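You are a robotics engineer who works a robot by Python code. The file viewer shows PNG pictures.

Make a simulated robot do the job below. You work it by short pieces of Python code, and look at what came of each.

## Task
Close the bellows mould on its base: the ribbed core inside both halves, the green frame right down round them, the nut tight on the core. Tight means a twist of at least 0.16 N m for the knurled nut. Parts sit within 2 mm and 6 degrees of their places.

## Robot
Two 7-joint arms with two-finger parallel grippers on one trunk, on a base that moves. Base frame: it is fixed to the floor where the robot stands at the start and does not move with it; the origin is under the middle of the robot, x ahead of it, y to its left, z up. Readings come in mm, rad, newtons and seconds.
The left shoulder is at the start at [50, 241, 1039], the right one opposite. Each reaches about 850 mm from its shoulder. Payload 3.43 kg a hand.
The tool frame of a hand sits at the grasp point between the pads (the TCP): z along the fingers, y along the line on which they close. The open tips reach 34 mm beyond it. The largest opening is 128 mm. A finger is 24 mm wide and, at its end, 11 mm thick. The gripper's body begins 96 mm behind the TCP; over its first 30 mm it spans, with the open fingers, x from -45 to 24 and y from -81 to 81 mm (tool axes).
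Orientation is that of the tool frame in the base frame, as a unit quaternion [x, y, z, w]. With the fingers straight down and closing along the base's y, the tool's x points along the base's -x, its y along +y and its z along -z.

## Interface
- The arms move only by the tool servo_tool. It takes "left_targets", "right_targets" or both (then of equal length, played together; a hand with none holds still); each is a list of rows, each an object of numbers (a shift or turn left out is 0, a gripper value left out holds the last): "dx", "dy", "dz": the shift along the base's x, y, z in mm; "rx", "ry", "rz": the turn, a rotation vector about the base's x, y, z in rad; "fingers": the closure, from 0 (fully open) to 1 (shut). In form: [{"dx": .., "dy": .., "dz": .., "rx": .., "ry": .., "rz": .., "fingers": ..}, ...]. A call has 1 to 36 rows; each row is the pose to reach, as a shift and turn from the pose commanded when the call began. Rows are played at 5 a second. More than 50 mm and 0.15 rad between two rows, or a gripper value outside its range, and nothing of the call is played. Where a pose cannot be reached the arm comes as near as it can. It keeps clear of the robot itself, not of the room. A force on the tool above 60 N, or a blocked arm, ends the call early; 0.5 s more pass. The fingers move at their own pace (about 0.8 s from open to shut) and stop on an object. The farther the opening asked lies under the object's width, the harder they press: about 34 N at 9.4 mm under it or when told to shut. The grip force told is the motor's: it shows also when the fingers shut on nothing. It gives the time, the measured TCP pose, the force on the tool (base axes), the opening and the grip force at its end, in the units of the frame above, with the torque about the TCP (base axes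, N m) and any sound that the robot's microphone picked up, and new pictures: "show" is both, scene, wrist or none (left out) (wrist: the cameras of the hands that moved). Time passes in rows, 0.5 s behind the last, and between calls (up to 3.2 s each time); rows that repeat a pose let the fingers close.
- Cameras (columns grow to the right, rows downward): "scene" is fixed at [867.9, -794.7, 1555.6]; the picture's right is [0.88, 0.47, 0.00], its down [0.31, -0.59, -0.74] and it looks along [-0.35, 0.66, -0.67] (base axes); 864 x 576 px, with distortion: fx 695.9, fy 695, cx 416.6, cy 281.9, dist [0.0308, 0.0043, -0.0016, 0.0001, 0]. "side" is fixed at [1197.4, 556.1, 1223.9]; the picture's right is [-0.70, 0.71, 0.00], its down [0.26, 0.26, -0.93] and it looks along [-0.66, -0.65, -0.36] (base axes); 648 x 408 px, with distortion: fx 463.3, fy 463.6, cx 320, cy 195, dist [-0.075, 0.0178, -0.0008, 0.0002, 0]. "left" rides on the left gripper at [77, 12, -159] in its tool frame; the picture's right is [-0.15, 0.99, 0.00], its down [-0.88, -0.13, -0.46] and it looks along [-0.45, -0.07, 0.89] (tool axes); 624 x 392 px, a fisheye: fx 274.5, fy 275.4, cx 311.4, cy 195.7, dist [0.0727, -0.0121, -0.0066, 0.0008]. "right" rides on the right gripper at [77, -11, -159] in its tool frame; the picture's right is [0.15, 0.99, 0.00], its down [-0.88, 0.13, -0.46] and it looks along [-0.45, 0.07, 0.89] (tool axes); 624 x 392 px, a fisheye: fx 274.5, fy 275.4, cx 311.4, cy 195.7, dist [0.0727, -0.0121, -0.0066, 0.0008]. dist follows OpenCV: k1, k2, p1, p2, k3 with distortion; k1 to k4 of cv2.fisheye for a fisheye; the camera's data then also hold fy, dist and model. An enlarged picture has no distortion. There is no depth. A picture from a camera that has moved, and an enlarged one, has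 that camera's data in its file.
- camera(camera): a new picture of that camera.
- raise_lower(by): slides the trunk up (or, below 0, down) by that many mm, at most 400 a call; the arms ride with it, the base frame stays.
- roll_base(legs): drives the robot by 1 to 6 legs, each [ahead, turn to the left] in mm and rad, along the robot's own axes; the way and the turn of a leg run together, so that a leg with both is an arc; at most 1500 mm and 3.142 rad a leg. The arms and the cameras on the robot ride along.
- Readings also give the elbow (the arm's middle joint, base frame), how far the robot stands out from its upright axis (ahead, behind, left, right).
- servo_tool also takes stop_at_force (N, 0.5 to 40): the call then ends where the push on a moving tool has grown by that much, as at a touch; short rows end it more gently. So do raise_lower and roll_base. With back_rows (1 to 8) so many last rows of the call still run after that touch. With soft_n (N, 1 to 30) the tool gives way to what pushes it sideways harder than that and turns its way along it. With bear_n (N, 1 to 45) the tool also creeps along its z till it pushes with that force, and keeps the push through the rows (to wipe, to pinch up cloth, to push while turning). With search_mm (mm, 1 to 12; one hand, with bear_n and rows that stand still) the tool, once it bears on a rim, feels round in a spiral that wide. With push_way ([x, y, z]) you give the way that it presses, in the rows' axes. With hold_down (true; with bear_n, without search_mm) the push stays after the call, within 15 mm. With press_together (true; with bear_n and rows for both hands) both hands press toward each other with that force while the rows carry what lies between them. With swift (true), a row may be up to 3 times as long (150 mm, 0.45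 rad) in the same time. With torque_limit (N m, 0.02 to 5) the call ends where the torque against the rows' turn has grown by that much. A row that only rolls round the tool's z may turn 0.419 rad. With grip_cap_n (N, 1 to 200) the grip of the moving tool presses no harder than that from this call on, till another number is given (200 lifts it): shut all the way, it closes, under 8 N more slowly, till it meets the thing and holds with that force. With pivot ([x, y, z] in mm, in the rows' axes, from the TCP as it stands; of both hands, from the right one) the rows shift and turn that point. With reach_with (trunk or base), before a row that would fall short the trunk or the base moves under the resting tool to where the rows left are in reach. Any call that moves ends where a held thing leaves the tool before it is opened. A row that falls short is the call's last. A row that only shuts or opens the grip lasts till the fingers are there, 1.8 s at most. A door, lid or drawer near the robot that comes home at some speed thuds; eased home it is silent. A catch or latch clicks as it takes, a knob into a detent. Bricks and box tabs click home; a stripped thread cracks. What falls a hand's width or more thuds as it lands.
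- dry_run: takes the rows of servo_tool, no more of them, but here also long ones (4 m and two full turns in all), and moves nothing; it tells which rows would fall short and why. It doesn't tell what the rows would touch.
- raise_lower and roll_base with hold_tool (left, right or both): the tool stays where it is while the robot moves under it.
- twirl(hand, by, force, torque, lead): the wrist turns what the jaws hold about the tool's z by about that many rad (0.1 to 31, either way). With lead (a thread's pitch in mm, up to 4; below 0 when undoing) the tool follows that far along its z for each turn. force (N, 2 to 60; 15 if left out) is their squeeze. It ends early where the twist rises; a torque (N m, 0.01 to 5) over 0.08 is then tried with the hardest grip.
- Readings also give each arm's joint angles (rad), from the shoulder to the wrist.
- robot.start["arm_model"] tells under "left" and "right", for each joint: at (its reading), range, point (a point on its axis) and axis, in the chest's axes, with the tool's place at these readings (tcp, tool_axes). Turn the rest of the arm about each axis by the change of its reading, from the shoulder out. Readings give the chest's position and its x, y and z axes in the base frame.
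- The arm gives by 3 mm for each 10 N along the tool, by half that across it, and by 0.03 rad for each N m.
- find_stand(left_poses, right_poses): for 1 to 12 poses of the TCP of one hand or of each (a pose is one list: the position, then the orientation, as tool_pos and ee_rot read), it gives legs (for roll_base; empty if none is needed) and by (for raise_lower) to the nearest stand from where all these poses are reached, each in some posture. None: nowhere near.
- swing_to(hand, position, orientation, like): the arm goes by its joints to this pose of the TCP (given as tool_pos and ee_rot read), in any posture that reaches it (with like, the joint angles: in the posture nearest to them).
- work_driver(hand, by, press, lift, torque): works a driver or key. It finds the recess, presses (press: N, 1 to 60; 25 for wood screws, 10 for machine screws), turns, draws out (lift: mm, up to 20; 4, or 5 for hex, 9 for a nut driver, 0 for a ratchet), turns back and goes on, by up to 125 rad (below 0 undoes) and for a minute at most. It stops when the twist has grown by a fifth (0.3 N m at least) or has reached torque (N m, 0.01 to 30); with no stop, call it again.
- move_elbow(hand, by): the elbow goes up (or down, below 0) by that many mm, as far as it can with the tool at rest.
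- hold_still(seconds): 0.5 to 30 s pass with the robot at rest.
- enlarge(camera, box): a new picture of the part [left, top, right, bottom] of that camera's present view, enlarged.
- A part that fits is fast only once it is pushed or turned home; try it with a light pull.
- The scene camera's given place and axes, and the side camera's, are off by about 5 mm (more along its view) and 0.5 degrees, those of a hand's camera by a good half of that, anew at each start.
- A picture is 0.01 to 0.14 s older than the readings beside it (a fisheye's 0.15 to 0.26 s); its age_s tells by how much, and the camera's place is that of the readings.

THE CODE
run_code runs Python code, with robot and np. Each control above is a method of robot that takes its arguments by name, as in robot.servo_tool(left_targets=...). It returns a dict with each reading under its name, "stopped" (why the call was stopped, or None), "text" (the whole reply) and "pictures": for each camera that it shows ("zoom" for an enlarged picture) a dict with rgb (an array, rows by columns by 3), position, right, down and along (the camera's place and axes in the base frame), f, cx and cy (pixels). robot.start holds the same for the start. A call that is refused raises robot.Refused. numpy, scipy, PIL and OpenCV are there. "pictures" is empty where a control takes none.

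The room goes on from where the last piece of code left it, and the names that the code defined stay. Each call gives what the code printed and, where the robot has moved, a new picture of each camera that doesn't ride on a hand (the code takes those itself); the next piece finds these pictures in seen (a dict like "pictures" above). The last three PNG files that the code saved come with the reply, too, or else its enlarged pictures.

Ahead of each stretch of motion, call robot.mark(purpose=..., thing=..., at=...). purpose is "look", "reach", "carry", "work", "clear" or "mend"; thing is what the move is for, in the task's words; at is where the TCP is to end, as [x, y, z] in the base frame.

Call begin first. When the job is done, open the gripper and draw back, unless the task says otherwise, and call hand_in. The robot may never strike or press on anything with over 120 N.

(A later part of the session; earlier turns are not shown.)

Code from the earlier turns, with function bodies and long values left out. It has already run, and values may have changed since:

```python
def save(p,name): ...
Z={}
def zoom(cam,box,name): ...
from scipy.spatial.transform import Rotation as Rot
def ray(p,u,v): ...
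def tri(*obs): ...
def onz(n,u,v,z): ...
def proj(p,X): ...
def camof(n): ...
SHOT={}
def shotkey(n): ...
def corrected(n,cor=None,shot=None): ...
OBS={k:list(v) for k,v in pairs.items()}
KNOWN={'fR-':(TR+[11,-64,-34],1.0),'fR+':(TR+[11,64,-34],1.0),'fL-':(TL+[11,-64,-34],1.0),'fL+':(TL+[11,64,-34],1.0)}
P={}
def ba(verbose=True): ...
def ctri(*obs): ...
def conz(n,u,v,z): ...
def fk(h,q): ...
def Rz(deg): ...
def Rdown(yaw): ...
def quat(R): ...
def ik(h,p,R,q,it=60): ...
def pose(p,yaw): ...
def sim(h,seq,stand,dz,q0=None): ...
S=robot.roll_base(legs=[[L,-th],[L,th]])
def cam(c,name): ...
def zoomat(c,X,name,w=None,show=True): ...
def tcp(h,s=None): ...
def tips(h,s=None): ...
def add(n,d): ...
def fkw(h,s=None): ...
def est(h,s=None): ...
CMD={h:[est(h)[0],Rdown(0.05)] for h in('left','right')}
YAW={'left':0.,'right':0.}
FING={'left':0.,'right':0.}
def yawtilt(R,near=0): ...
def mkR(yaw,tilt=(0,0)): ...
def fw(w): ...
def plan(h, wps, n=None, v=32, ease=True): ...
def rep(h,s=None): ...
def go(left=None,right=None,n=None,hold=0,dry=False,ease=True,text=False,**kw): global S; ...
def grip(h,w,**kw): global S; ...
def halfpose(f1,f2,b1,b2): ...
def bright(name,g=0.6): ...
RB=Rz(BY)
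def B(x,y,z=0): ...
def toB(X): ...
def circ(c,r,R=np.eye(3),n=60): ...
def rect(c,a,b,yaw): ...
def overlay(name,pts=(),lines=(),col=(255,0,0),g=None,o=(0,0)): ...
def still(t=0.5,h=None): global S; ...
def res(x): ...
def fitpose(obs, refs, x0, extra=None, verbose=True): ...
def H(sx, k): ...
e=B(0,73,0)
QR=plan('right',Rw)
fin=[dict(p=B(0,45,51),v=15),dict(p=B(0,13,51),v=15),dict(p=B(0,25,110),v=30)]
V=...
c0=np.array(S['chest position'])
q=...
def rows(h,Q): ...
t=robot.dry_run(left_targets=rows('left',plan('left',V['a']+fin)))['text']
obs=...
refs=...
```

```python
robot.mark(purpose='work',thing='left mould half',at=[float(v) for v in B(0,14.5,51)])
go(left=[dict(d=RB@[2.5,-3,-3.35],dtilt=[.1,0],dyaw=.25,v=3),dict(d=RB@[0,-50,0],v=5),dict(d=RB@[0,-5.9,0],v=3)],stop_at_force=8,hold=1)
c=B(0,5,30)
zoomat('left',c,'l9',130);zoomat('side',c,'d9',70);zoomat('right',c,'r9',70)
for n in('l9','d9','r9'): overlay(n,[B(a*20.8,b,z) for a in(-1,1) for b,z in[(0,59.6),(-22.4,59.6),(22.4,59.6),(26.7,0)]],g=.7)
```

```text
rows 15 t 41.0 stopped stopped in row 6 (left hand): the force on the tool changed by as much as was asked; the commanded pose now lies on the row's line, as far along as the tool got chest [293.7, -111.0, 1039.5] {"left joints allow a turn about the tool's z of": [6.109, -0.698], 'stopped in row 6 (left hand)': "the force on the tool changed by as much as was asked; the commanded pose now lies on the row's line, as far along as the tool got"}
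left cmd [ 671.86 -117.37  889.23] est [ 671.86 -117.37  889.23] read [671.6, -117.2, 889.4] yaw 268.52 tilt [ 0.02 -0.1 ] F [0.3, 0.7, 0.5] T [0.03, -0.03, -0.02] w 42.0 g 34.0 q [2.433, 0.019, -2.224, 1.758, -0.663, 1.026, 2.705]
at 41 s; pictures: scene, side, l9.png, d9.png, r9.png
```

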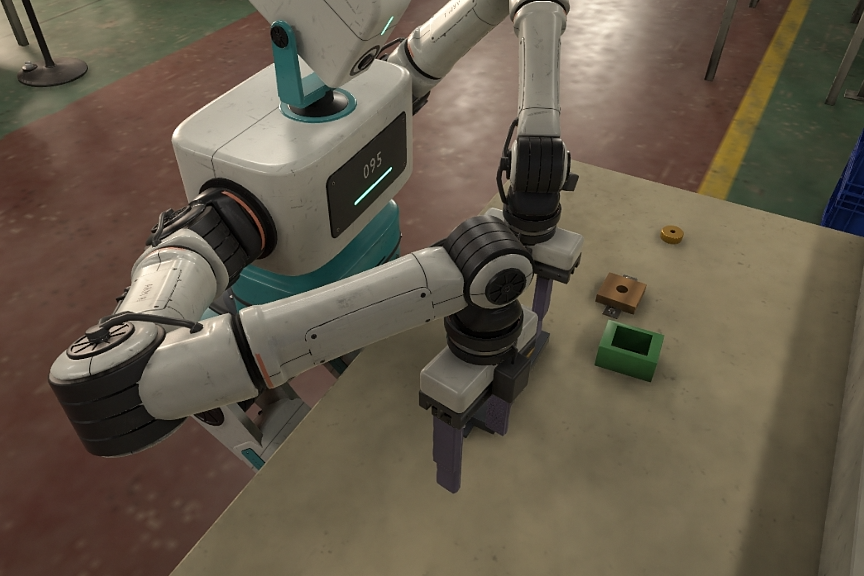

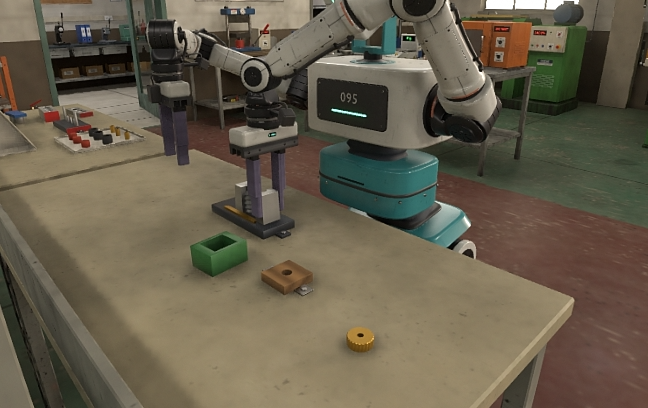

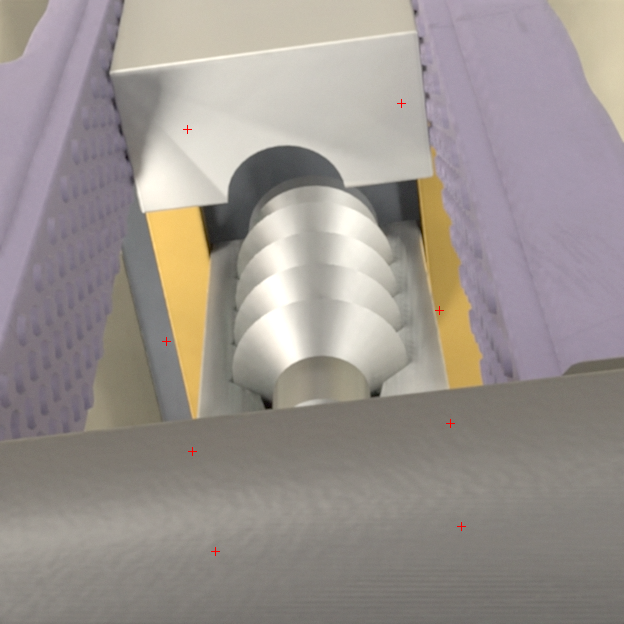

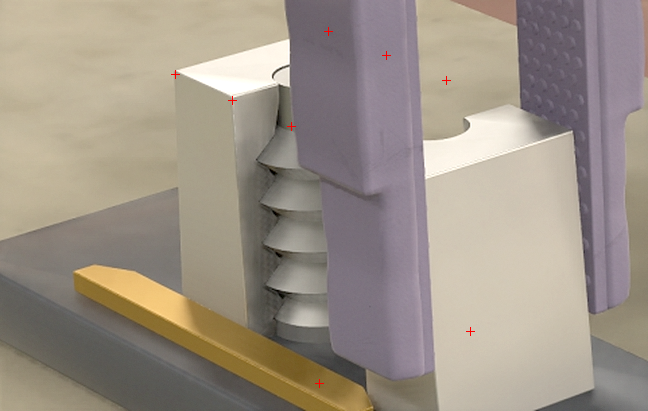

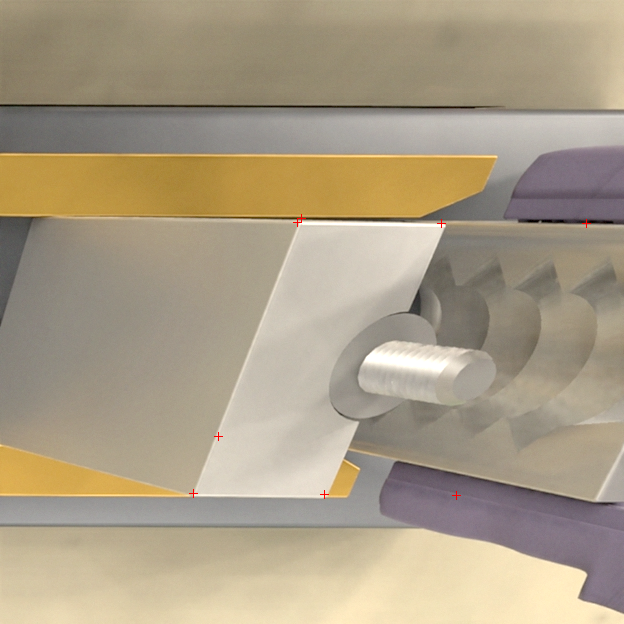

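```python
print(S['text'])
c=B(0,55,20)
zoomat('left',c,'l10',130);zoomat('side',c,'d10',70);zoomat('right',B(0,45,30),'r10',70)
for n in('l10','d10','r10'): overlay(n,g=.7)
```

```text
t: 41.0
left_tool_pos: [671.6, -117.2, 889.4]
left_ee_rot: [0.716, 0.698, 0.001, 0.001]
left_contact_force: [0.3, 0.7, 0.5]
left_torque: [0.03, -0.03, -0.02]
left_grip_width: 42.0
left_grasp_force: 34.0
left_joint angles: [2.433, 0.019, -2.224, 1.758, -0.663, 1.026, 2.705]
left_elbow: [556.7, 117.7, 1264.0]
right_tool_pos: [719.9, -380.7, 954.4]
right_ee_rot: [0.089, 0.996, -0.002, 0.003]
right_contact_force: [0.6, -0.5, -0.9]
right_torque: [0.02, -0.03, 0.01]
right_grip_width: 79.6
right_grasp_force: 0.2
right_joint angles: [2.147, 0.946, -1.819, 1.824, -1.203, 1.705, -2.103]
right_elbow: [511.3, -591.9, 1141.6]
left joints allow a turn about the tool's z of: [6.109, -0.698]
trunk travel left (down, up): [-211.0, 190.0]
robot x, y, heading: [289.6, -115.1, -0.002]
stands out: [473.0, 280.0, 303.0, 549.0]
chest position: [293.7, -111.0, 1039.5]
chest axes: [[1.0, -0.0005, 0.0], [0.0005, 1.0, 0.0001], [0.0, -0.0001, 1.0]]
stopped in row 6 (left hand): the force on the tool changed by as much as was asked; the commanded pose now lies on the row's line, as far along as the tool got
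at 41 s; pictures: l10.png, d10.png, r10.png
```

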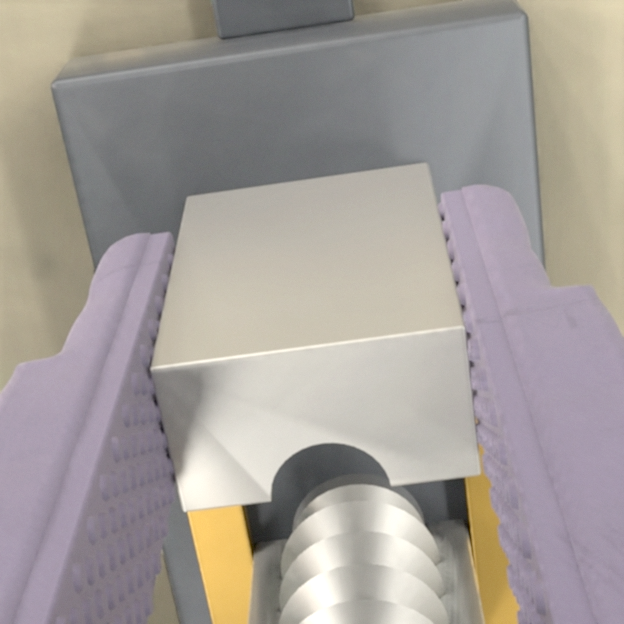

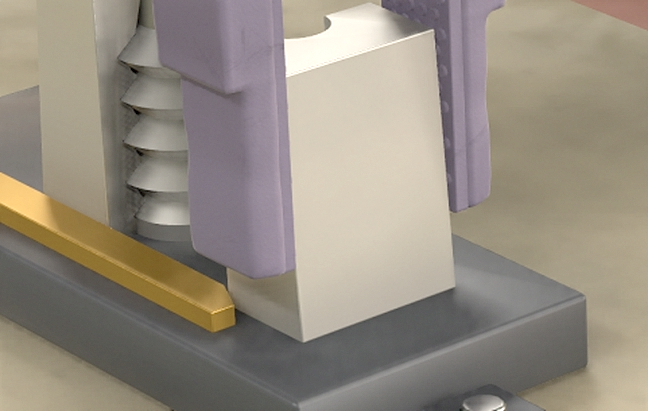

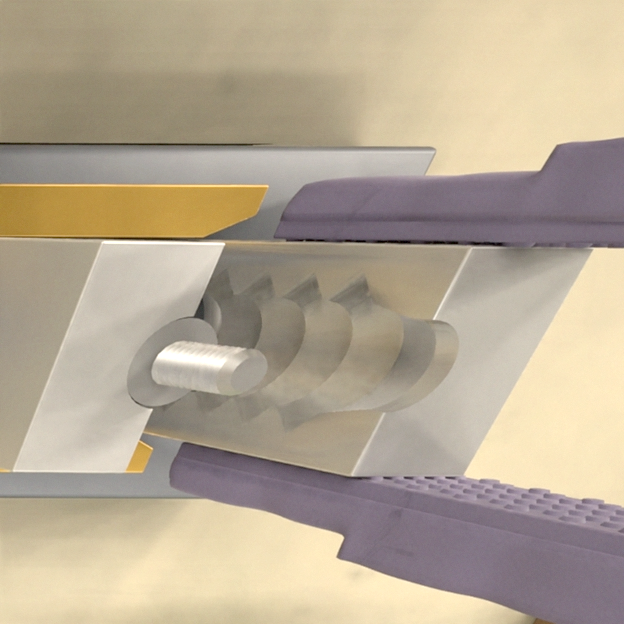

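```python
obs={'l10':[(H(1,'bb'),187,196),(H(-1,'bb'),428,163),(H(1,'bt'),151,369),(H(-1,'bt'),464,327),(H(1,'ft'),183,511),(H(-1,'ft'),480,474)],
'd10':[(H(-1,'bb'),303,343),(H(1,'bb'),456,288),(H(1,'bt'),434,30),(H(1,'ft'),369,3)],
'r10':[(H(1,'ft'),471,247),(H(-1,'ft'),351,475),(H(-1,'bt'),464,476),(H(1,'bt'),594,248)]}
refs={'l10':[('base -x+y',52,84),('base +x+y',528,13)],'d10':[('rail+x+y',211,315),('base -x+y',586,298)],'r10':[('rail-x+y',269,185),('base -x+y',437,148),(B(0,0,75.8),249,373)]}
x=fitpose(obs,refs,[0,46,0,0,0,180],[42,22.7,26.8,60])
```

```text
pose [  0.36  46.04   0.66   0.34   0.08 180.24  41.54  22.48  26.24  59.48] sd [0.15 0.45 0.29 0.38 0.15 0.16 0.12 0.13 0.45 0.26] {'l10': array([1. , 0.6, 0.5, 0.5, 0.7, 0.4, 0.8, 1.8]), 'd10': array([0.6, 0.7, 0.4, 1. , 1.6, 1. ]), 'r10': array([0.3, 0.1, 1.1, 1.1, 0.9, 0.8, 0.3])}
at 41 s; pictures: none, as the robot has not moved
```

```python
go(left=[dict(d=RB@[-.3,-1.5,.55],dyaw=-.2,v=2),dict(d=RB@[0,-39,0],v=5),dict(d=RB@[0,-6,0],v=3)],stop_at_force=10,hold=1)
c=B(0,5,30)
zoomat('left',c,'l9',130);zoomat('side',c,'d9',70);zoomat('right',c,'r9',70)
for n in('l9','d9','r9'): overlay(n,[B(a*20.8,b,z) for a in(-1,1) for b,z in[(0,59.6),(-22.4,59.6),(22.4,59.6),(26.7,0)]],g=.7)
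```

```text
rows 13 t 44.0 stopped None chest [293.6, -110.8, 1039.6] {"left joints allow a turn about the tool's z of": [6.109, -0.524]}
left cmd [ 670.   -163.83  889.78] est [ 669.94 -164.21  889.39] read [669.6, -164.3, 889.5] yaw 268.06 tilt [-0.03 -0.05] F [0.3, 1.1, 3.3] T [0.05, -0.03, 0.04] w 42.0 g 34.0 q [2.398, -0.103, -2.176, 1.628, -0.63, 1.061, 2.73]
at 44 s; pictures: scene, side, l9.png, d9.png, r9.png
```

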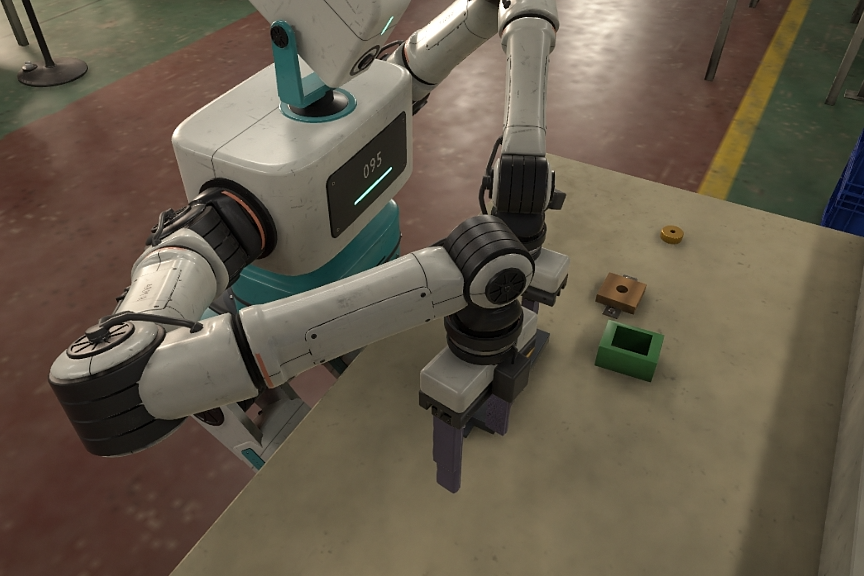

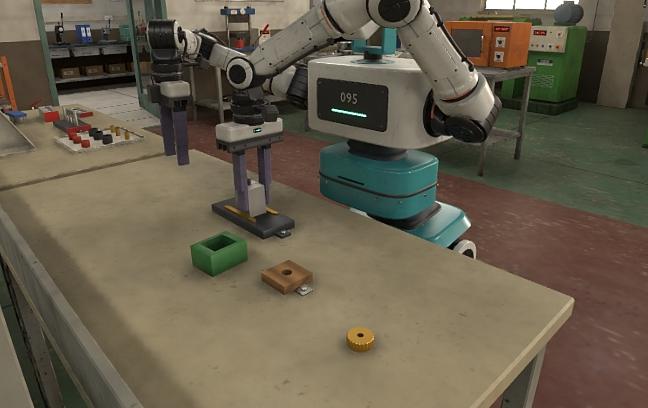

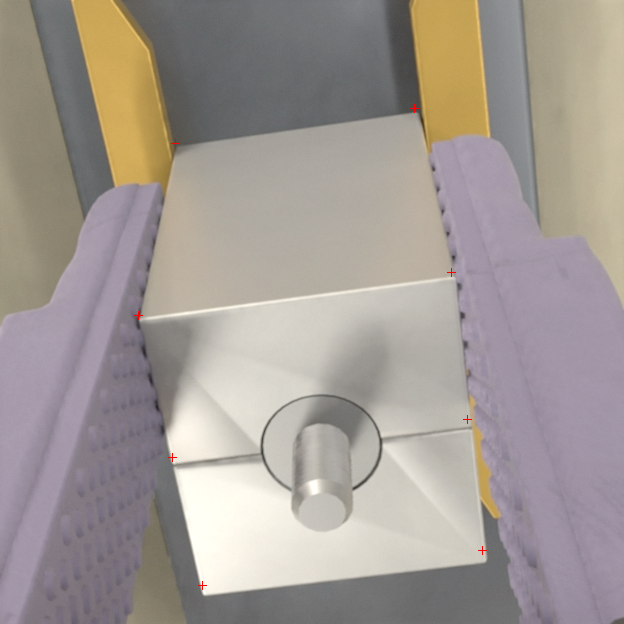

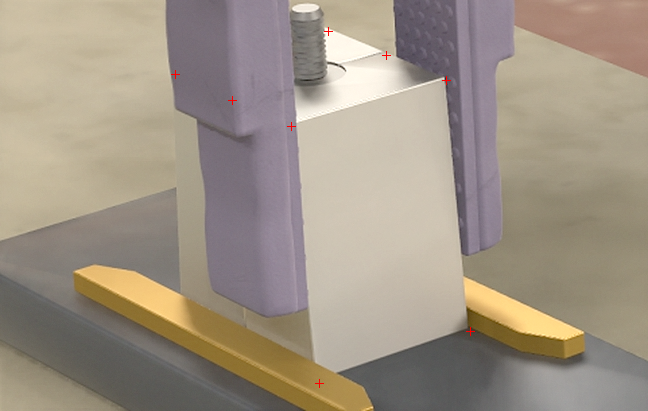

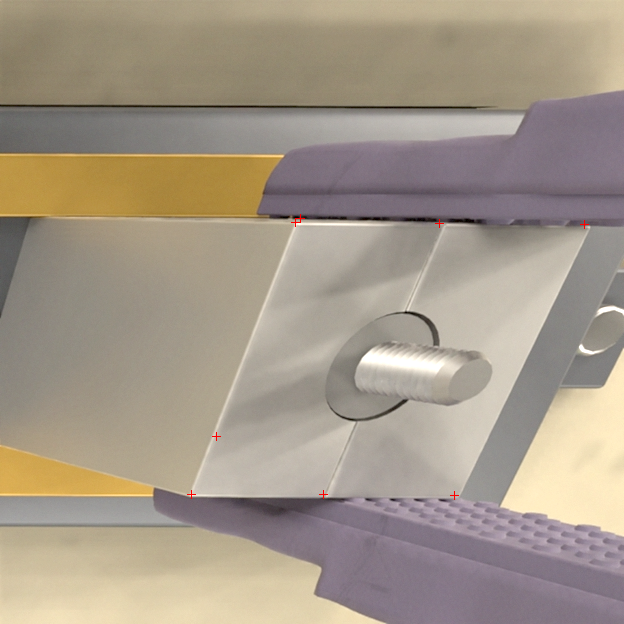

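```python
NUT=P['nut hole'].copy();FR=np.array([819.65,-68.5])
robot.mark(purpose='clear',thing='left mould half',at=[672,-140,945])
grip('left',60)
Lw=[dict(p=[671,-140,940],v=25),dict(p=[700,-50,950],yaw=266),dict(p=[797,205,925],yaw=259),dict(p=[NUT[0],NUT[1],885],yaw=258,v=25)]
Rw=[dict(p=[800,-135,945],yaw=1),dict(p=[*FR,912],yaw=3.65,v=25)]
QL=plan('left',Lw);QR=plan('right',Rw)
y,t=yawtilt(CMD['right'][1],YAW['right']);QR=np.r_[np.tile(np.r_[CMD['right'][0],y,t,FING['right']],(len(QL)-len(QR),1)),QR]
t=robot.dry_run(left_targets=rows('left',QL),right_targets=rows('right',QR))['text'];print(t,len(QL))
if 'every row' in t:
    robot.mark(purpose='reach',thing='green frame',at=[*FR,866])
    go(QL,QR,hold=1)
    zoomat('right',[*FR,860],'r11',190);zoomat('scene',[*FR,865],'s11',140);zoomat('left',NUT,'l11',130)
    fp=[P[k] for k in P if k.startswith('frame') or k.startswith('fi ')]
    for n in('r11','s11'): overlay(n,tips('right')+fp,g=.7)
    overlay('l11',tips('left')+[NUT],g=.7)
```

```text
stopped None
left cmd [ 670.   -163.83  889.78] est [ 669.99 -164.34  888.23] read [669.4, -163.6, 887.8] yaw 267.91 tilt [ 0.04 -0.13] F [0.1, 0.0, 0.1] T [0.01, 0.02, 0.0] w 59.8 g 0.0 q [2.398, -0.105, -2.176, 1.628, -0.632, 1.058, 2.73]
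every row is in reach 16
rows 17 t 48.2 stopped None chest [293.7, -111.0, 1039.4] {"left joints allow a turn about the tool's z of": [4.712, -1.222], "right joints allow a turn about the tool's z of": [5.411, -0.698]}
left cmd [811.8  243.68 885.  ] est [812.18 243.7  884.52] read [811.5, 244.3, 884.8] yaw 257.69 tilt [-0.14  0.13] F [-0.7, 0.6, -0.4] T [0.0, -0.02, -0.05] w 59.8 g 0.0 q [2.119, 0.855, -2.166, 1.415, -1.196, 1.473, 1.792]
right cmd [819.65 -68.5  912.  ] est [819.72 -68.53 911.73] read [819.7, -68.0, 911.9] yaw 3.10 tilt [-0.4  -0.29] F [-0.7, 0.0, 0.6] T [0.02, -0.03, -0.05] w 79.6 g 0.0 q [1.895, -0.087, -1.77, 0.92, -1.185, 1.595, -2.218]
at 48 s; pictures: scene, side, r11.png, s11.png, l11.png
```

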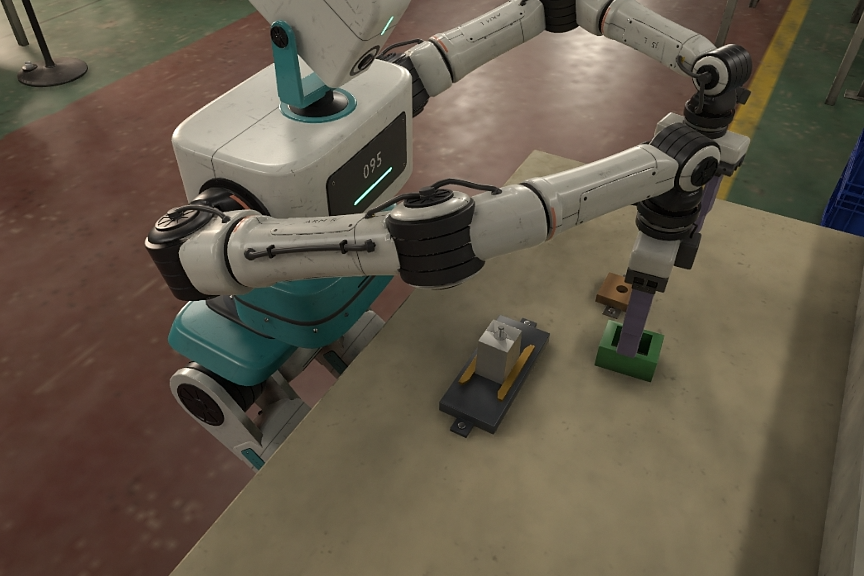

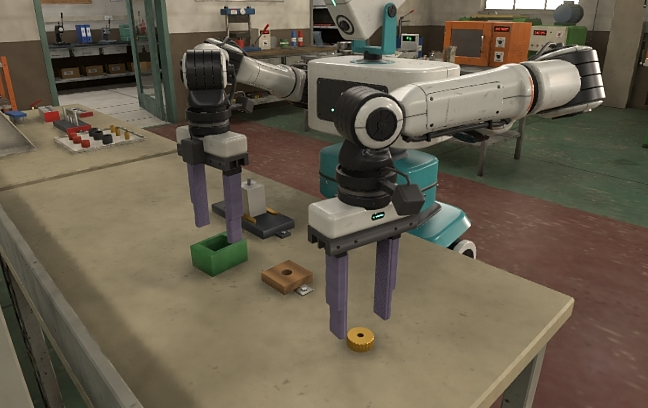

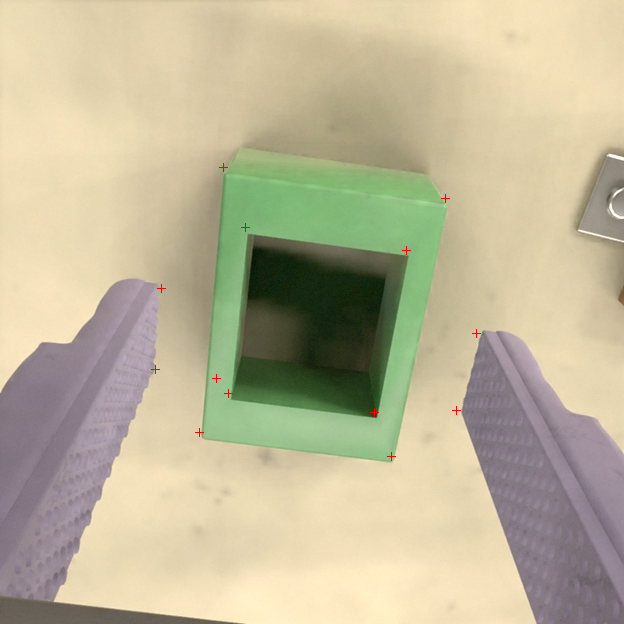

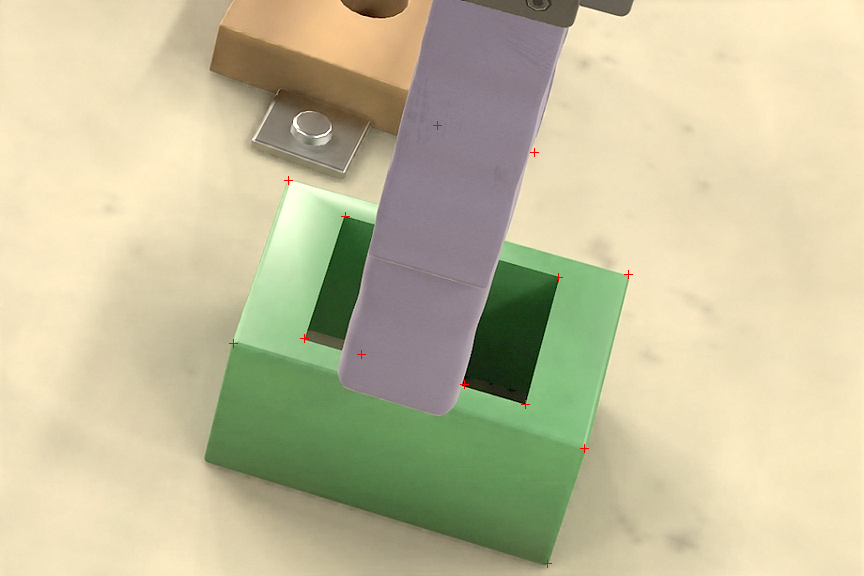

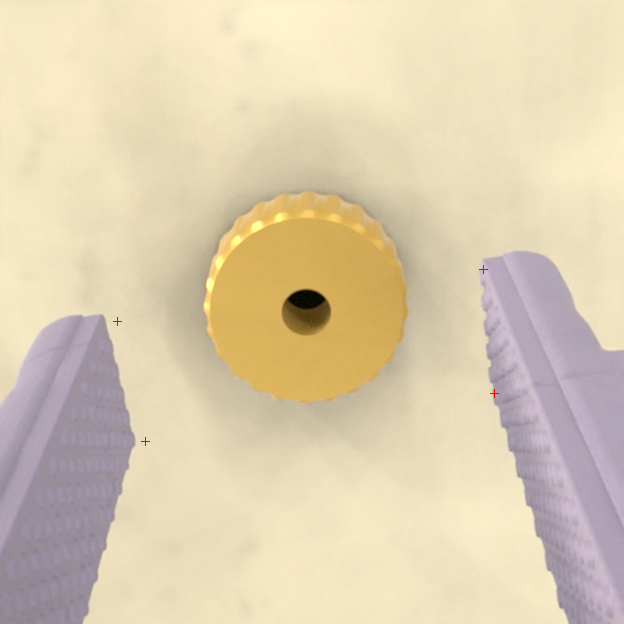

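```python
add('l5',{'halfL +x-y':(180,310),'halfL -x-y':(415,278),'halfL -x+y':(428,396),'halfL +x+y':(203,426),'halfL +x-y bot':(204,203)})
add('l8',{'base -x+y':(57,131),'base +x+y':(517,59)});add('l10',{'base -x+y':(52,84),'base +x+y':(528,13)})
add('l11',{'nut hole':(306.5,312)})
add('l2_core',{'core top':(314,348),'wood +x+y':(458,331),'wood +x-y':(211,365)})
add('r4',{'halfR f1':(214,239),'halfR f2':(446,273),'halfR b1':(201,357),'halfR b2':(423,388)})
add('r6',{'rail-x-y':(124,215),'rail+x-y':(524,275)})
add('r8',{'rail-x+y':(291,184),'base -x+y':(462,146)})
add('r11',{'fi -x-y':(248,234),'fi -x+y':(408,256),'fi +x+y':(377,417),'fi +x-y':(231,399),'frame -x-y':(225,174),'frame -x+y':(447,205),'frame +x+y':(393,462),'frame +x-y':(201,439)})
add('s11',{'fi -x-y':(305,338),'fi -x+y':(345,216),'fi +x+y':(559,278),'fi +x-y':(526,404)})
OBS['core top']=[o for o in OBS['core top'] if o[0]!='l2_core']
for k in('wood +x+y','wood +x-y'): OBS[k]=[o for o in OBS[k] if o[0]!='l2_core']
for k in KNOWN: KNOWN[k]=(KNOWN[k][0]+[0.7,0,0],1.5)
Pold={k:v.copy() for k,v in P.items()}
ba(False)
for k in('socket','nut hole','fi -x-y','fi +x+y','halfR f1','halfL +x-y'): print(k,P[k],P[k]-Pold[k])
for k,v in SHOT.items(): print(k,v[:3],v[3:]*1000)
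def intool(h,n,u,v,ztool):
    # point on the ray in the tool frame, from the mount alone
    p=corrected(n,shot={});o,d=ray(p,u,v);Rn=np.stack([Z[n][k] for k in('right','down','along')],1)
    Rt=Rn@MOUNT[h][1].T;ot=Rt.T@(o-Z[n]['position'])+MOUNT[h][0];dt=Rt.T@d
    return ot+dt*(ztool-ot[2])/dt[2]
MOUNT={}
for h,n in(('left','l11'),('right','r11')):
    out=[]
    for s_,nn in((S,n),(robot.start,'w0'+h)):
        p,R=tcp(h,s_);Rn=np.stack([Z[nn][k] for k in('right','down','along')],1);out.append((R.T@(Z[nn]['position']-p),R.T@Rn))
    MOUNT[h]=((out[0][0]+out[1][0])/2,Rot.from_matrix([o[1] for o in out]).mean().as_matrix());print(h,out[0][0],out[1][0])
zt=est('left')[0][2]-P['nut hole'][2]
print('nut in tool',intool('left','l11',306.5,312,zt))
print('tips',[intool('left','l11',u,v,34) for u,v in[(103,315),(135,444),(484,258),(494,395)]])
print('tips',[intool('left','l5',u,v,34) for u,v in[(97,337),(130,462),(507,276),(519,405)]])
print('frame in tool',np.mean([intool('right','r11',u,v,est('right')[0][2]-P['fi -x-y'][2]) for u,v in[(248,234),(408,256),(377,417),(231,399)]],0))
```

```text
scene [ 5.34  1.37 -2.49] [ 0.63 -0.03  0.46]
side [-1.61  0.22 -2.07] [-0.06 -0.28  0.08]
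left [ 0.83 -0.18 -0.54] [ 0.19 -0.21  0.06]
right [-1.81 -1.59 -2.27] [ 0.02  0.14 -0.05]
socket [ 668.81 -177.46  837.31] [ 1.02  0.52 -0.19]
nut hole [812.77 244.79 833.66] [ 0.96  1.11 -0.28]
fi -x-y [797.98 -90.54 859.89] [ 1.08  0.72 -0.  ]
fi +x+y [843.6  -45.12 859.56] [ 1.12  0.78 -0.11]
halfR f1 [ 601.81 -485.78  879.53] [ 0.85  0.38 -0.27]
halfL +x-y [749.93 156.82 879.65] [ 0.96  0.78 -0.2 ]
('left', np.float64(345.9), np.float64(130.4), np.float64(1269.4)) [-0.05 -0.18 -0.04] [ 0.29  0.63 -1.12]
('right', np.float64(334.7), np.float64(-168.1), np.float64(1295.9)) [-0.02  0.21  0.03] [ 2.54 -0.71  0.8 ]
('left', np.float64(639.9), np.float64(20.0), np.float64(1268.3)) [0.1  0.08 0.22] [-0.68  0.4   0.17]
('right', np.float64(627.3), np.float64(-276.7), np.float64(1294.2)) [ 0.02 -0.18  0.13] [-2.27  0.39  0.51]
('left', np.float64(682.8), np.float64(-27.3), np.float64(1050.8)) [ 0.27  0.36 -0.17] [ 0.36 -0.49 -0.41]
('left', np.float64(685.5), np.float64(-40.6), np.float64(1048.4)) [-0.46  0.11 -0.07] [0.08 0.59 0.36]
('left', np.float64(714.0), np.float64(89.4), np.float64(1090.3)) [-0.01  0.07 -0.01] [ 0.37 -0.37  0.46]
('left', np.float64(839.6), np.float64(317.9), np.float64(1043.1)) [ 0.2  -0.41  0.1 ] [-0.47 -0.26 -0.03]
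('right', np.float64(546.9), np.float64(-450.0), np.float64(1093.3)) [ 0.3  -0.16  0.09] [-0.25 -0.35 -0.03]
('right', np.float64(640.4), np.float64(-375.8), np.float64(1113.8)) [0.07 0.04 0.05] [ 0.53 -0.07 -0.48]
('right', np.float64(656.4), np.float64(-173.4), np.float64(1051.0)) [ 0.03 -0.1  -0.03] [-0.14 -0.04 -0.12]
('right', np.float64(742.1), np.float64(-81.4), np.float64(1071.1)) [-0.71 -0.16 -0.26] [-0.19  0.81 -0.22]
left [  77.41   11.32 -158.57] [  78.69   11.62 -158.49]
right [  77.29  -10.49 -159.57] [  76.98  -11.35 -160.2 ]
nut in tool [ 1.94  1.29 50.86]
tips [array([ 12.48, -30.65,  34.  ]), array([-11.21, -30.39,  34.  ]), array([12.88, 31.48, 34.  ]), array([-11.18,  31.13,  34.  ])]
tips [array([ 12.46, -33.39,  34.  ]), array([-10.6 , -32.94,  34.  ]), array([12.83, 33.64, 34.  ]), array([-9.87, 33.85, 34.  ])]
frame in tool [-1.45  0.25 51.84]
at 48 s; pictures: none, as the robot has not moved
```

```python
SO=P['socket'].copy()
BY=np.degrees(np.arctan2(*((P['base -x+y']+P['base +x+y']-P['base -x-y']-P['base +x-y'])[[1,0]])))-90;RB=Rz(BY);print(SO,BY,P['base +x-y bot'])
dl=Rdown(258)@[1.3,1.0,0]
go([dict(d=[dl[0],dl[1],-27.5],dtilt=[.1,-.1],v=20)],[dict(d=[1.7,.3,-46],dyaw=.5,dtilt=[.35,.27],v=20)])
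S=robot.servo_tool(left_targets=[{'fingers':fw(24)}],right_targets=[{'fingers':fw(44)}]);FING['left']=fw(24);FING['right']=fw(44)
print(S['stopped']);rep('left');rep('right')
zoomat('left',P['nut hole'],'l12',110);zoomat('side',P['nut hole'],'d12',80)
```

```text
[ 668.81 -177.46  837.31] -1.9376511541180292 [ 705.05 -272.56  820.03]
rows 4 t 49.4 stopped None chest [293.7, -110.9, 1039.4] {"left joints allow a turn about the tool's z of": [4.712, -1.222], "right joints allow a turn about the tool's z of": [5.411, -0.698]}
left cmd [813.05 244.75 857.5 ] est [812.51 243.36 855.62] read [812.1, 243.3, 855.2] yaw 257.67 tilt [ 0.12 -0.2 ] F [-0.8, -0.1, -0.1] T [0.02, -0.02, 0.0] w 59.8 g 0.0 q [2.073, 0.867, -2.176, 1.443, -1.229, 1.412, 1.808]
right cmd [821.35 -68.2  866.  ] est [820.99 -67.42 864.72] read [821.3, -67.2, 864.5] yaw 3.80 tilt [ 0.05 -0.09] F [0.2, 0.2, -0.3] T [0.0, -0.03, 0.0] w 79.6 g 0.1 q [1.82, -0.072, -1.799, 0.969, -1.227, 1.513, -2.206]
None
left cmd [813.05 244.75 857.5 ] est [812.62 243.38 855.72] read [812.1, 243.2, 855.3] yaw 257.70 tilt [ 0.12 -0.21] F [0.1, 0.8, 0.1] T [-0.01, 0.05, 0.03] w 34.6 g 33.6 q [2.073, 0.867, -2.176, 1.442, -1.229, 1.412, 1.808]
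right cmd [821.35 -68.2  866.  ] est [821.4  -67.91 864.58] read [821.4, -67.3, 864.5] yaw 3.73 tilt [-0.05 -0.11] F [0.4, -1.8, 0.6] T [0.14, -0.05, -0.07] w 57.7 g 34.0 q [1.82, -0.072, -1.801, 0.967, -1.227, 1.513, -2.206]
at 50 s; pictures: scene, side, l12.png, d12.png
```

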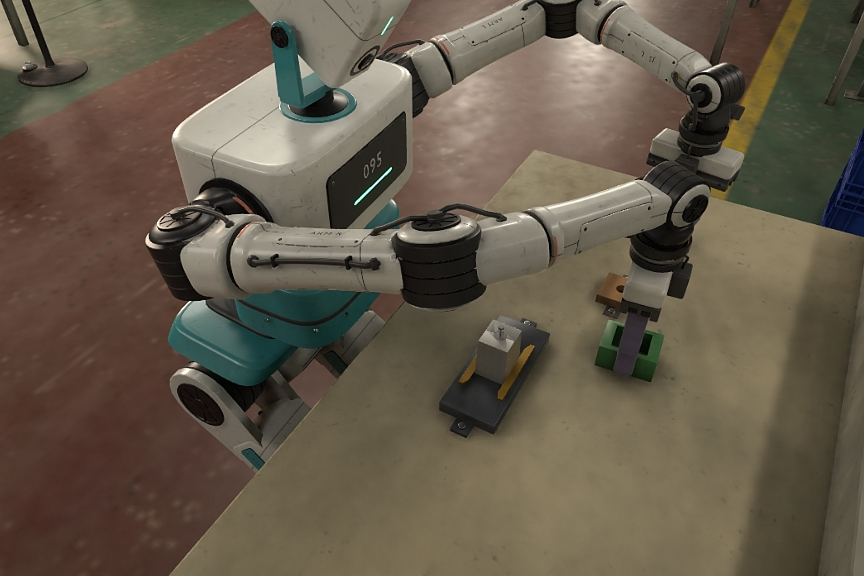

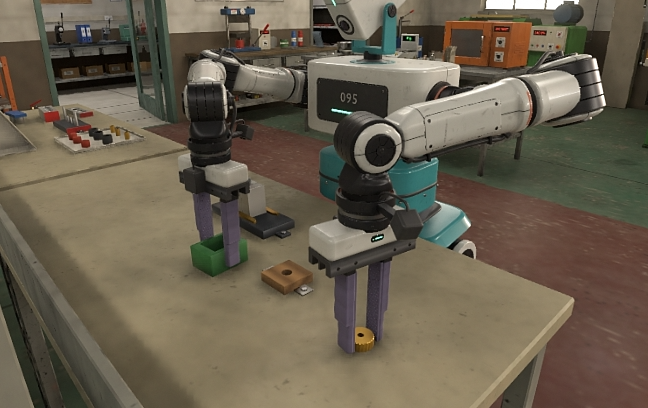

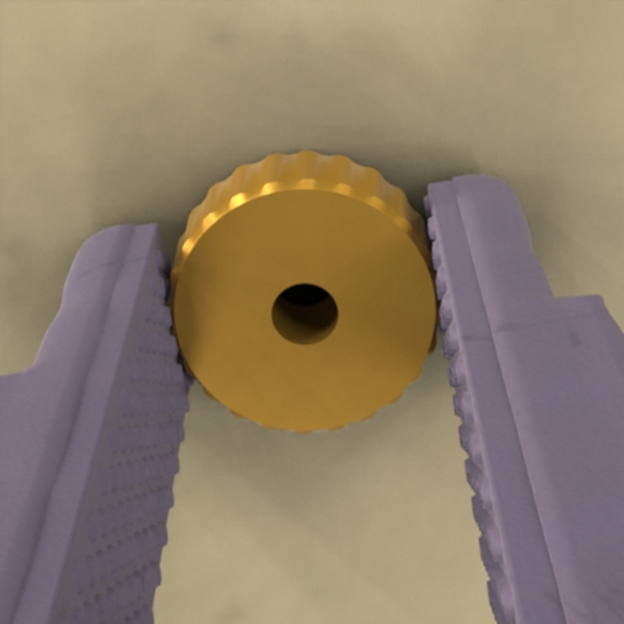

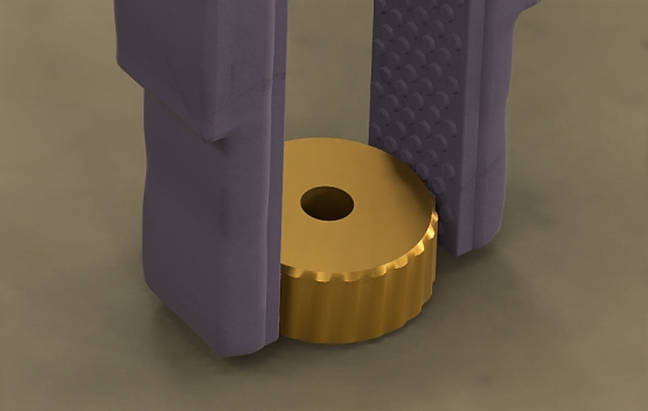

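```python
print('nut in tool',intool('left','l12',305,314,855.7-833.8),[intool('left','l12',u,v,34) for u,v in[(157,223),(429,183),(190,378)]])
robot.mark(purpose='carry',thing='green frame',at=[SO[0],SO[1],887])
# frame bottom is 44.6 under the TCP; stud top 913.3, halves' top 897.3
Rw=[dict(p=[818,-70,905],yaw=2,v=25),dict(p=[770,-103,970],yaw=-35),dict(p=[685,-166,975],yaw=-84),dict(p=[SO[0]+.8,SO[1],962],yaw=-90+BY,v=15),dict(p=[SO[0]+.8,SO[1],947],v=12)]
Q=go(right=Rw,dry=True);print(Q['right'][:,:4])
go(right=Rw,hold=1)
c=B(0,0,70)
zoomat('right',B(0,0,90),'r13',190);zoomat('side',c,'d13',80);zoomat('scene',c,'s13',160)
for n in('r13','d13','s13'): overlay(n,g=.7)
```

```text
nut in tool [ 1.75  0.36 21.9 ] [array([ 12.72, -18.14,  34.  ]), array([12.86, 18.68, 34.  ]), array([-10.68, -18.  ,  34.  ])]
17 every row is in reach
[[ 821.07  -68.29  874.19    4.03]
 [ 819.18  -69.33  896.99    2.79]
 [ 814.46  -72.18  918.51   -0.62]
 [ 805.63  -78.09  937.76   -7.69]
 [ 795.62  -84.99  952.13  -15.74]
 [ 785.36  -92.17  962.39  -23.79]
 [ 774.53  -99.79  968.84  -31.84]
 [ 762.58 -108.31  970.92  -39.89]
 [ 749.62 -117.76  972.21  -47.94]
 [ 735.94 -127.89  973.24  -55.99]
 [ 721.73 -138.5   974.05  -64.04]
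 [ 707.12 -149.46  974.63  -72.08]
 [ 692.98 -160.05  974.95  -79.72]
 [ 679.36 -170.19  973.23  -86.96]
 [ 669.61 -177.46  961.21  -91.94]
 [ 669.61 -177.46  950.9   -91.94]
 [ 669.61 -177.46  947.    -91.94]]
rows 18 t 54.2 stopped None chest [293.9, -110.8, 1039.6] {"right joints allow a turn about the tool's z of": [3.84, -2.967]}
right cmd [ 669.61 -177.46  947.  ] est [ 670.13 -178.02  946.85] read [669.8, -177.8, 946.9] yaw -92.17 tilt [ 0.02 -0.2 ] F [-0.1, 0.2, -6.9] T [0.03, 0.02, 0.01] w 57.7 g 34.3 q [2.3, 0.405, -1.93, 1.864, -0.941, 1.375, -0.26]
at 54 s; pictures: scene, side, r13.png, d13.png, s13.png
```

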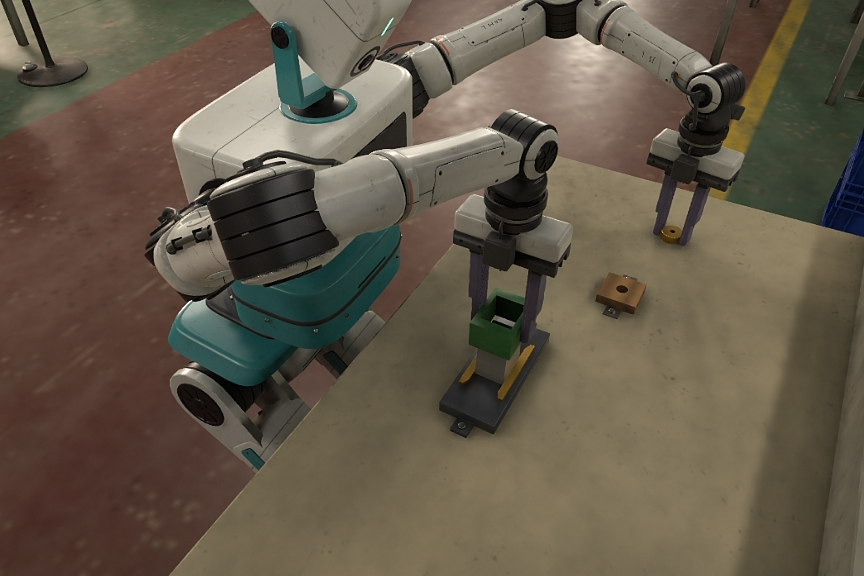

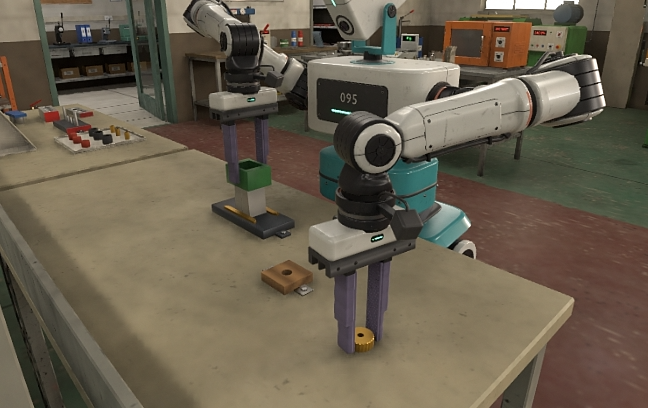

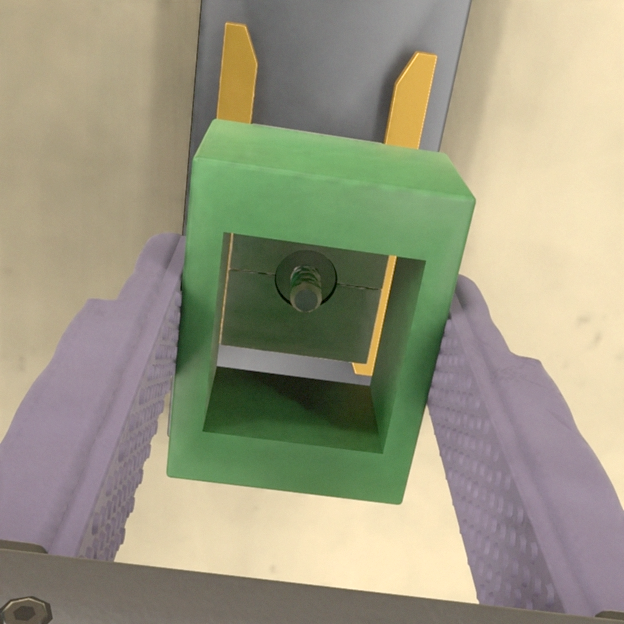

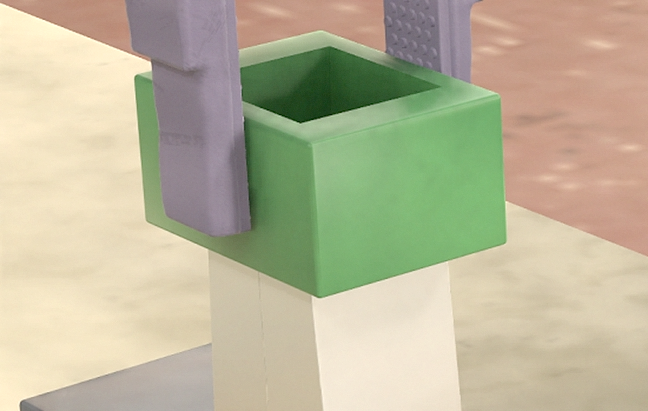

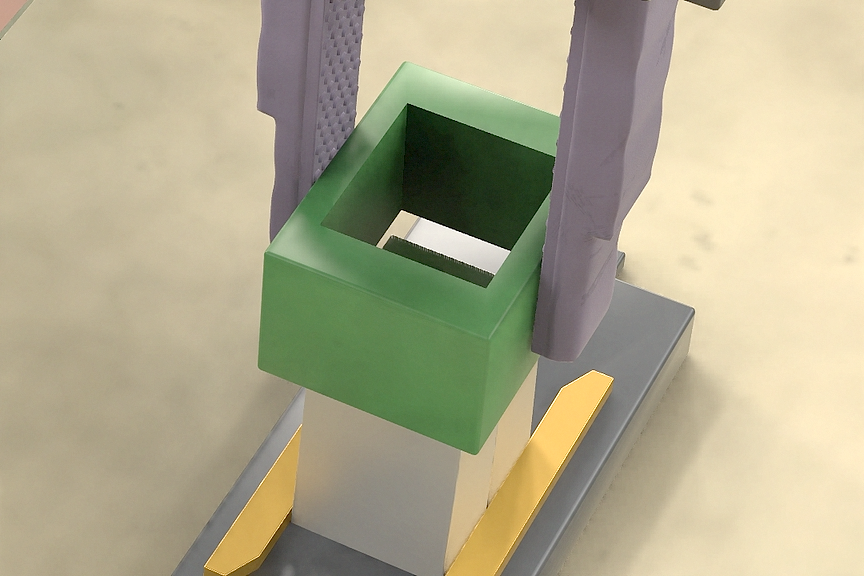

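```python
zoomat('right',B(0,-3,85),'r14',95);overlay('r14',g=.5)
```

```text
at 54 s; pictures: r14.png
```

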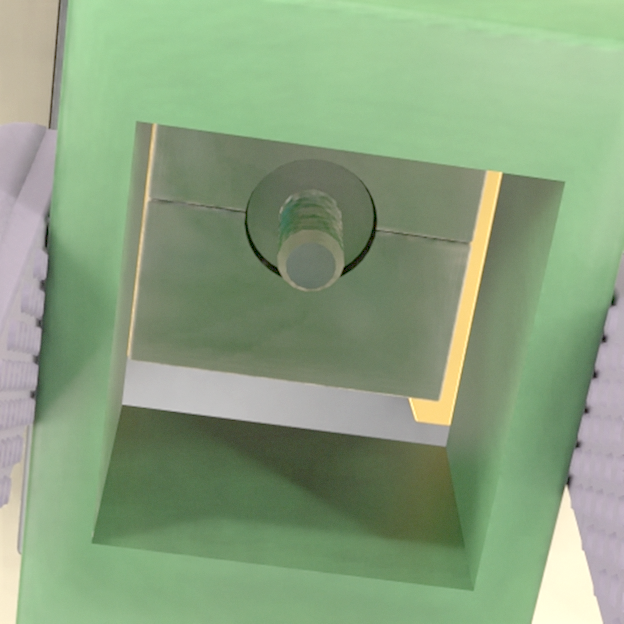

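```python
def F(a,b,k):
    return lambda e:{'it':[a*e[0]/2,b*e[1]/2,e[5]],'ib':[a*e[6]/2,b*e[2]/2,0],'ot':[a*e[3]/2,b*e[4]/2,e[5]-.4],'ob':[a*e[3]/2,b*e[4]/2,.4]}[k]
obs={'r14':[(F(-1,1,'it'),135,121),(F(1,1,'it'),565,182),(F(1,-1,'it'),473,590),(F(-1,-1,'it'),92,543),(F(-1,-1,'ib'),121,405),(F(1,-1,'ib'),447,447)],
'd13':[(F(-1,-1,'it'),331,46),(F(-1,1,'it'),442,86),(F(1,1,'it'),301,123),(F(1,1,'ot'),311,142),(F(-1,1,'ot'),501,95),(F(1,-1,'ot'),134,75),(F(1,1,'ob'),320,298),(F(-1,1,'ob'),507,243),(F(1,-1,'ob'),146,222)],
's13':[(F(-1,1,'it'),408,104),(F(-1,-1,'it'),322,227),(F(1,-1,'it'),486,288),(F(-1,1,'ib'),402,209),(F(-1,-1,'ot'),264,251),(F(1,-1,'ot'),489,338),(F(-1,1,'ot'),404,61),(F(-1,-1,'ob'),258,368),(F(1,-1,'ob'),475,456)]}
refs={'r14':[(B(-20.9,0,59.8),149,199),(B(20.9,0,59.8),472,243),(B(-20.9,-22.6,59.8),130,358),(B(20.9,-22.6,59.8),440,400),(B(0,0,75.8),311,265)]}
x=fitpose(obs,refs,[0,0,65,0,0,0],[42.4,48.5,54,57.5,77.5,40,42.4])
Rf=Rot.from_rotvec(np.radians([x[3],x[4],0])).as_matrix()@Rz(x[5])
print([toB(conz('r14',u,v,SO[2]+59.8)) for u,v in[(149,199),(472,243),(130,358),(440,400)]])
print([toB(conz('r14',u,v,SO[2]+x[2])) for u,v in[(121,405),(447,447),(152,124),(502,173)]])
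```

```text
pose [ 0.67  0.11 63.37  0.33 -0.26 -0.11 42.76 48.78 56.12 57.16 77.06 40.15 43.54] sd [0.09 0.13 0.18 0.12 0.12 0.09 0.15 0.19 0.39 0.18 0.26 0.17 0.21] {'r14': array([1.5, 0.3, 0.3, 0.6, 0. , 0.6, 2.7, 1. , 1. , 1.9, 3.6]), 'd13': array([0.7, 1.4, 0.4, 1.9, 0.8, 1. , 0.2, 0.3, 0.7]), 's13': array([2.3, 3.9, 0.2, 1.7, 1.6, 0.9, 1.2, 0.8, 1.5])}
[array([-21.58,  -1.21,  59.8 ]), array([19.8, -1.3, 59.8]), array([-21.79, -23.65,  59.8 ]), array([ 19.72, -24.  ,  59.8 ])]
[array([-22.16, -28.88,  63.37]), array([ 21.31, -29.02,  63.37]), array([-22.07,   9.81,  63.37]), array([21.18,  9.68, 63.37])]
at 54 s; pictures: none, as the robot has not moved
```

```python
go(right=[dict(d=[-.45,0,-2],dtilt=[-.25,.2],dyaw=.05,v=1.5),dict(d=[0,0,-54],v=4.5),dict(d=[0,0,-7],v=2.5)],stop_at_force=16,hold=1)
c=B(0,0,35)
zoomat('right',B(0,0,50),'r15',190);zoomat('side',c,'d15',80);zoomat('scene',c,'s15',150)
for n in('r15','d15','s15'): overlay(n,[B(a*28.6,b*38.6,z) for a in(-1,1) for b in(-1,1) for z in(5.4,44.7)],g=.7)
```

```text
rows 17 t 58.0 stopped None chest [292.9, -110.5, 1039.5] {"right joints allow a turn about the tool's z of": [3.665, -2.967]}
right cmd [ 669.16 -177.46  884.  ] est [ 669.2  -177.34  888.01] read [669.3, -177.0, 888.6] yaw -92.12 tilt [-0.24 -0.02] F [-1.5, -2.2, 3.9] T [0.29, -0.19, -0.05] w 57.7 g 34.1 q [2.218, 0.384, -2.007, 1.932, -1.044, 1.248, -0.209]
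at 58 s; pictures: scene, side, r15.png, d15.png, s15.png
```

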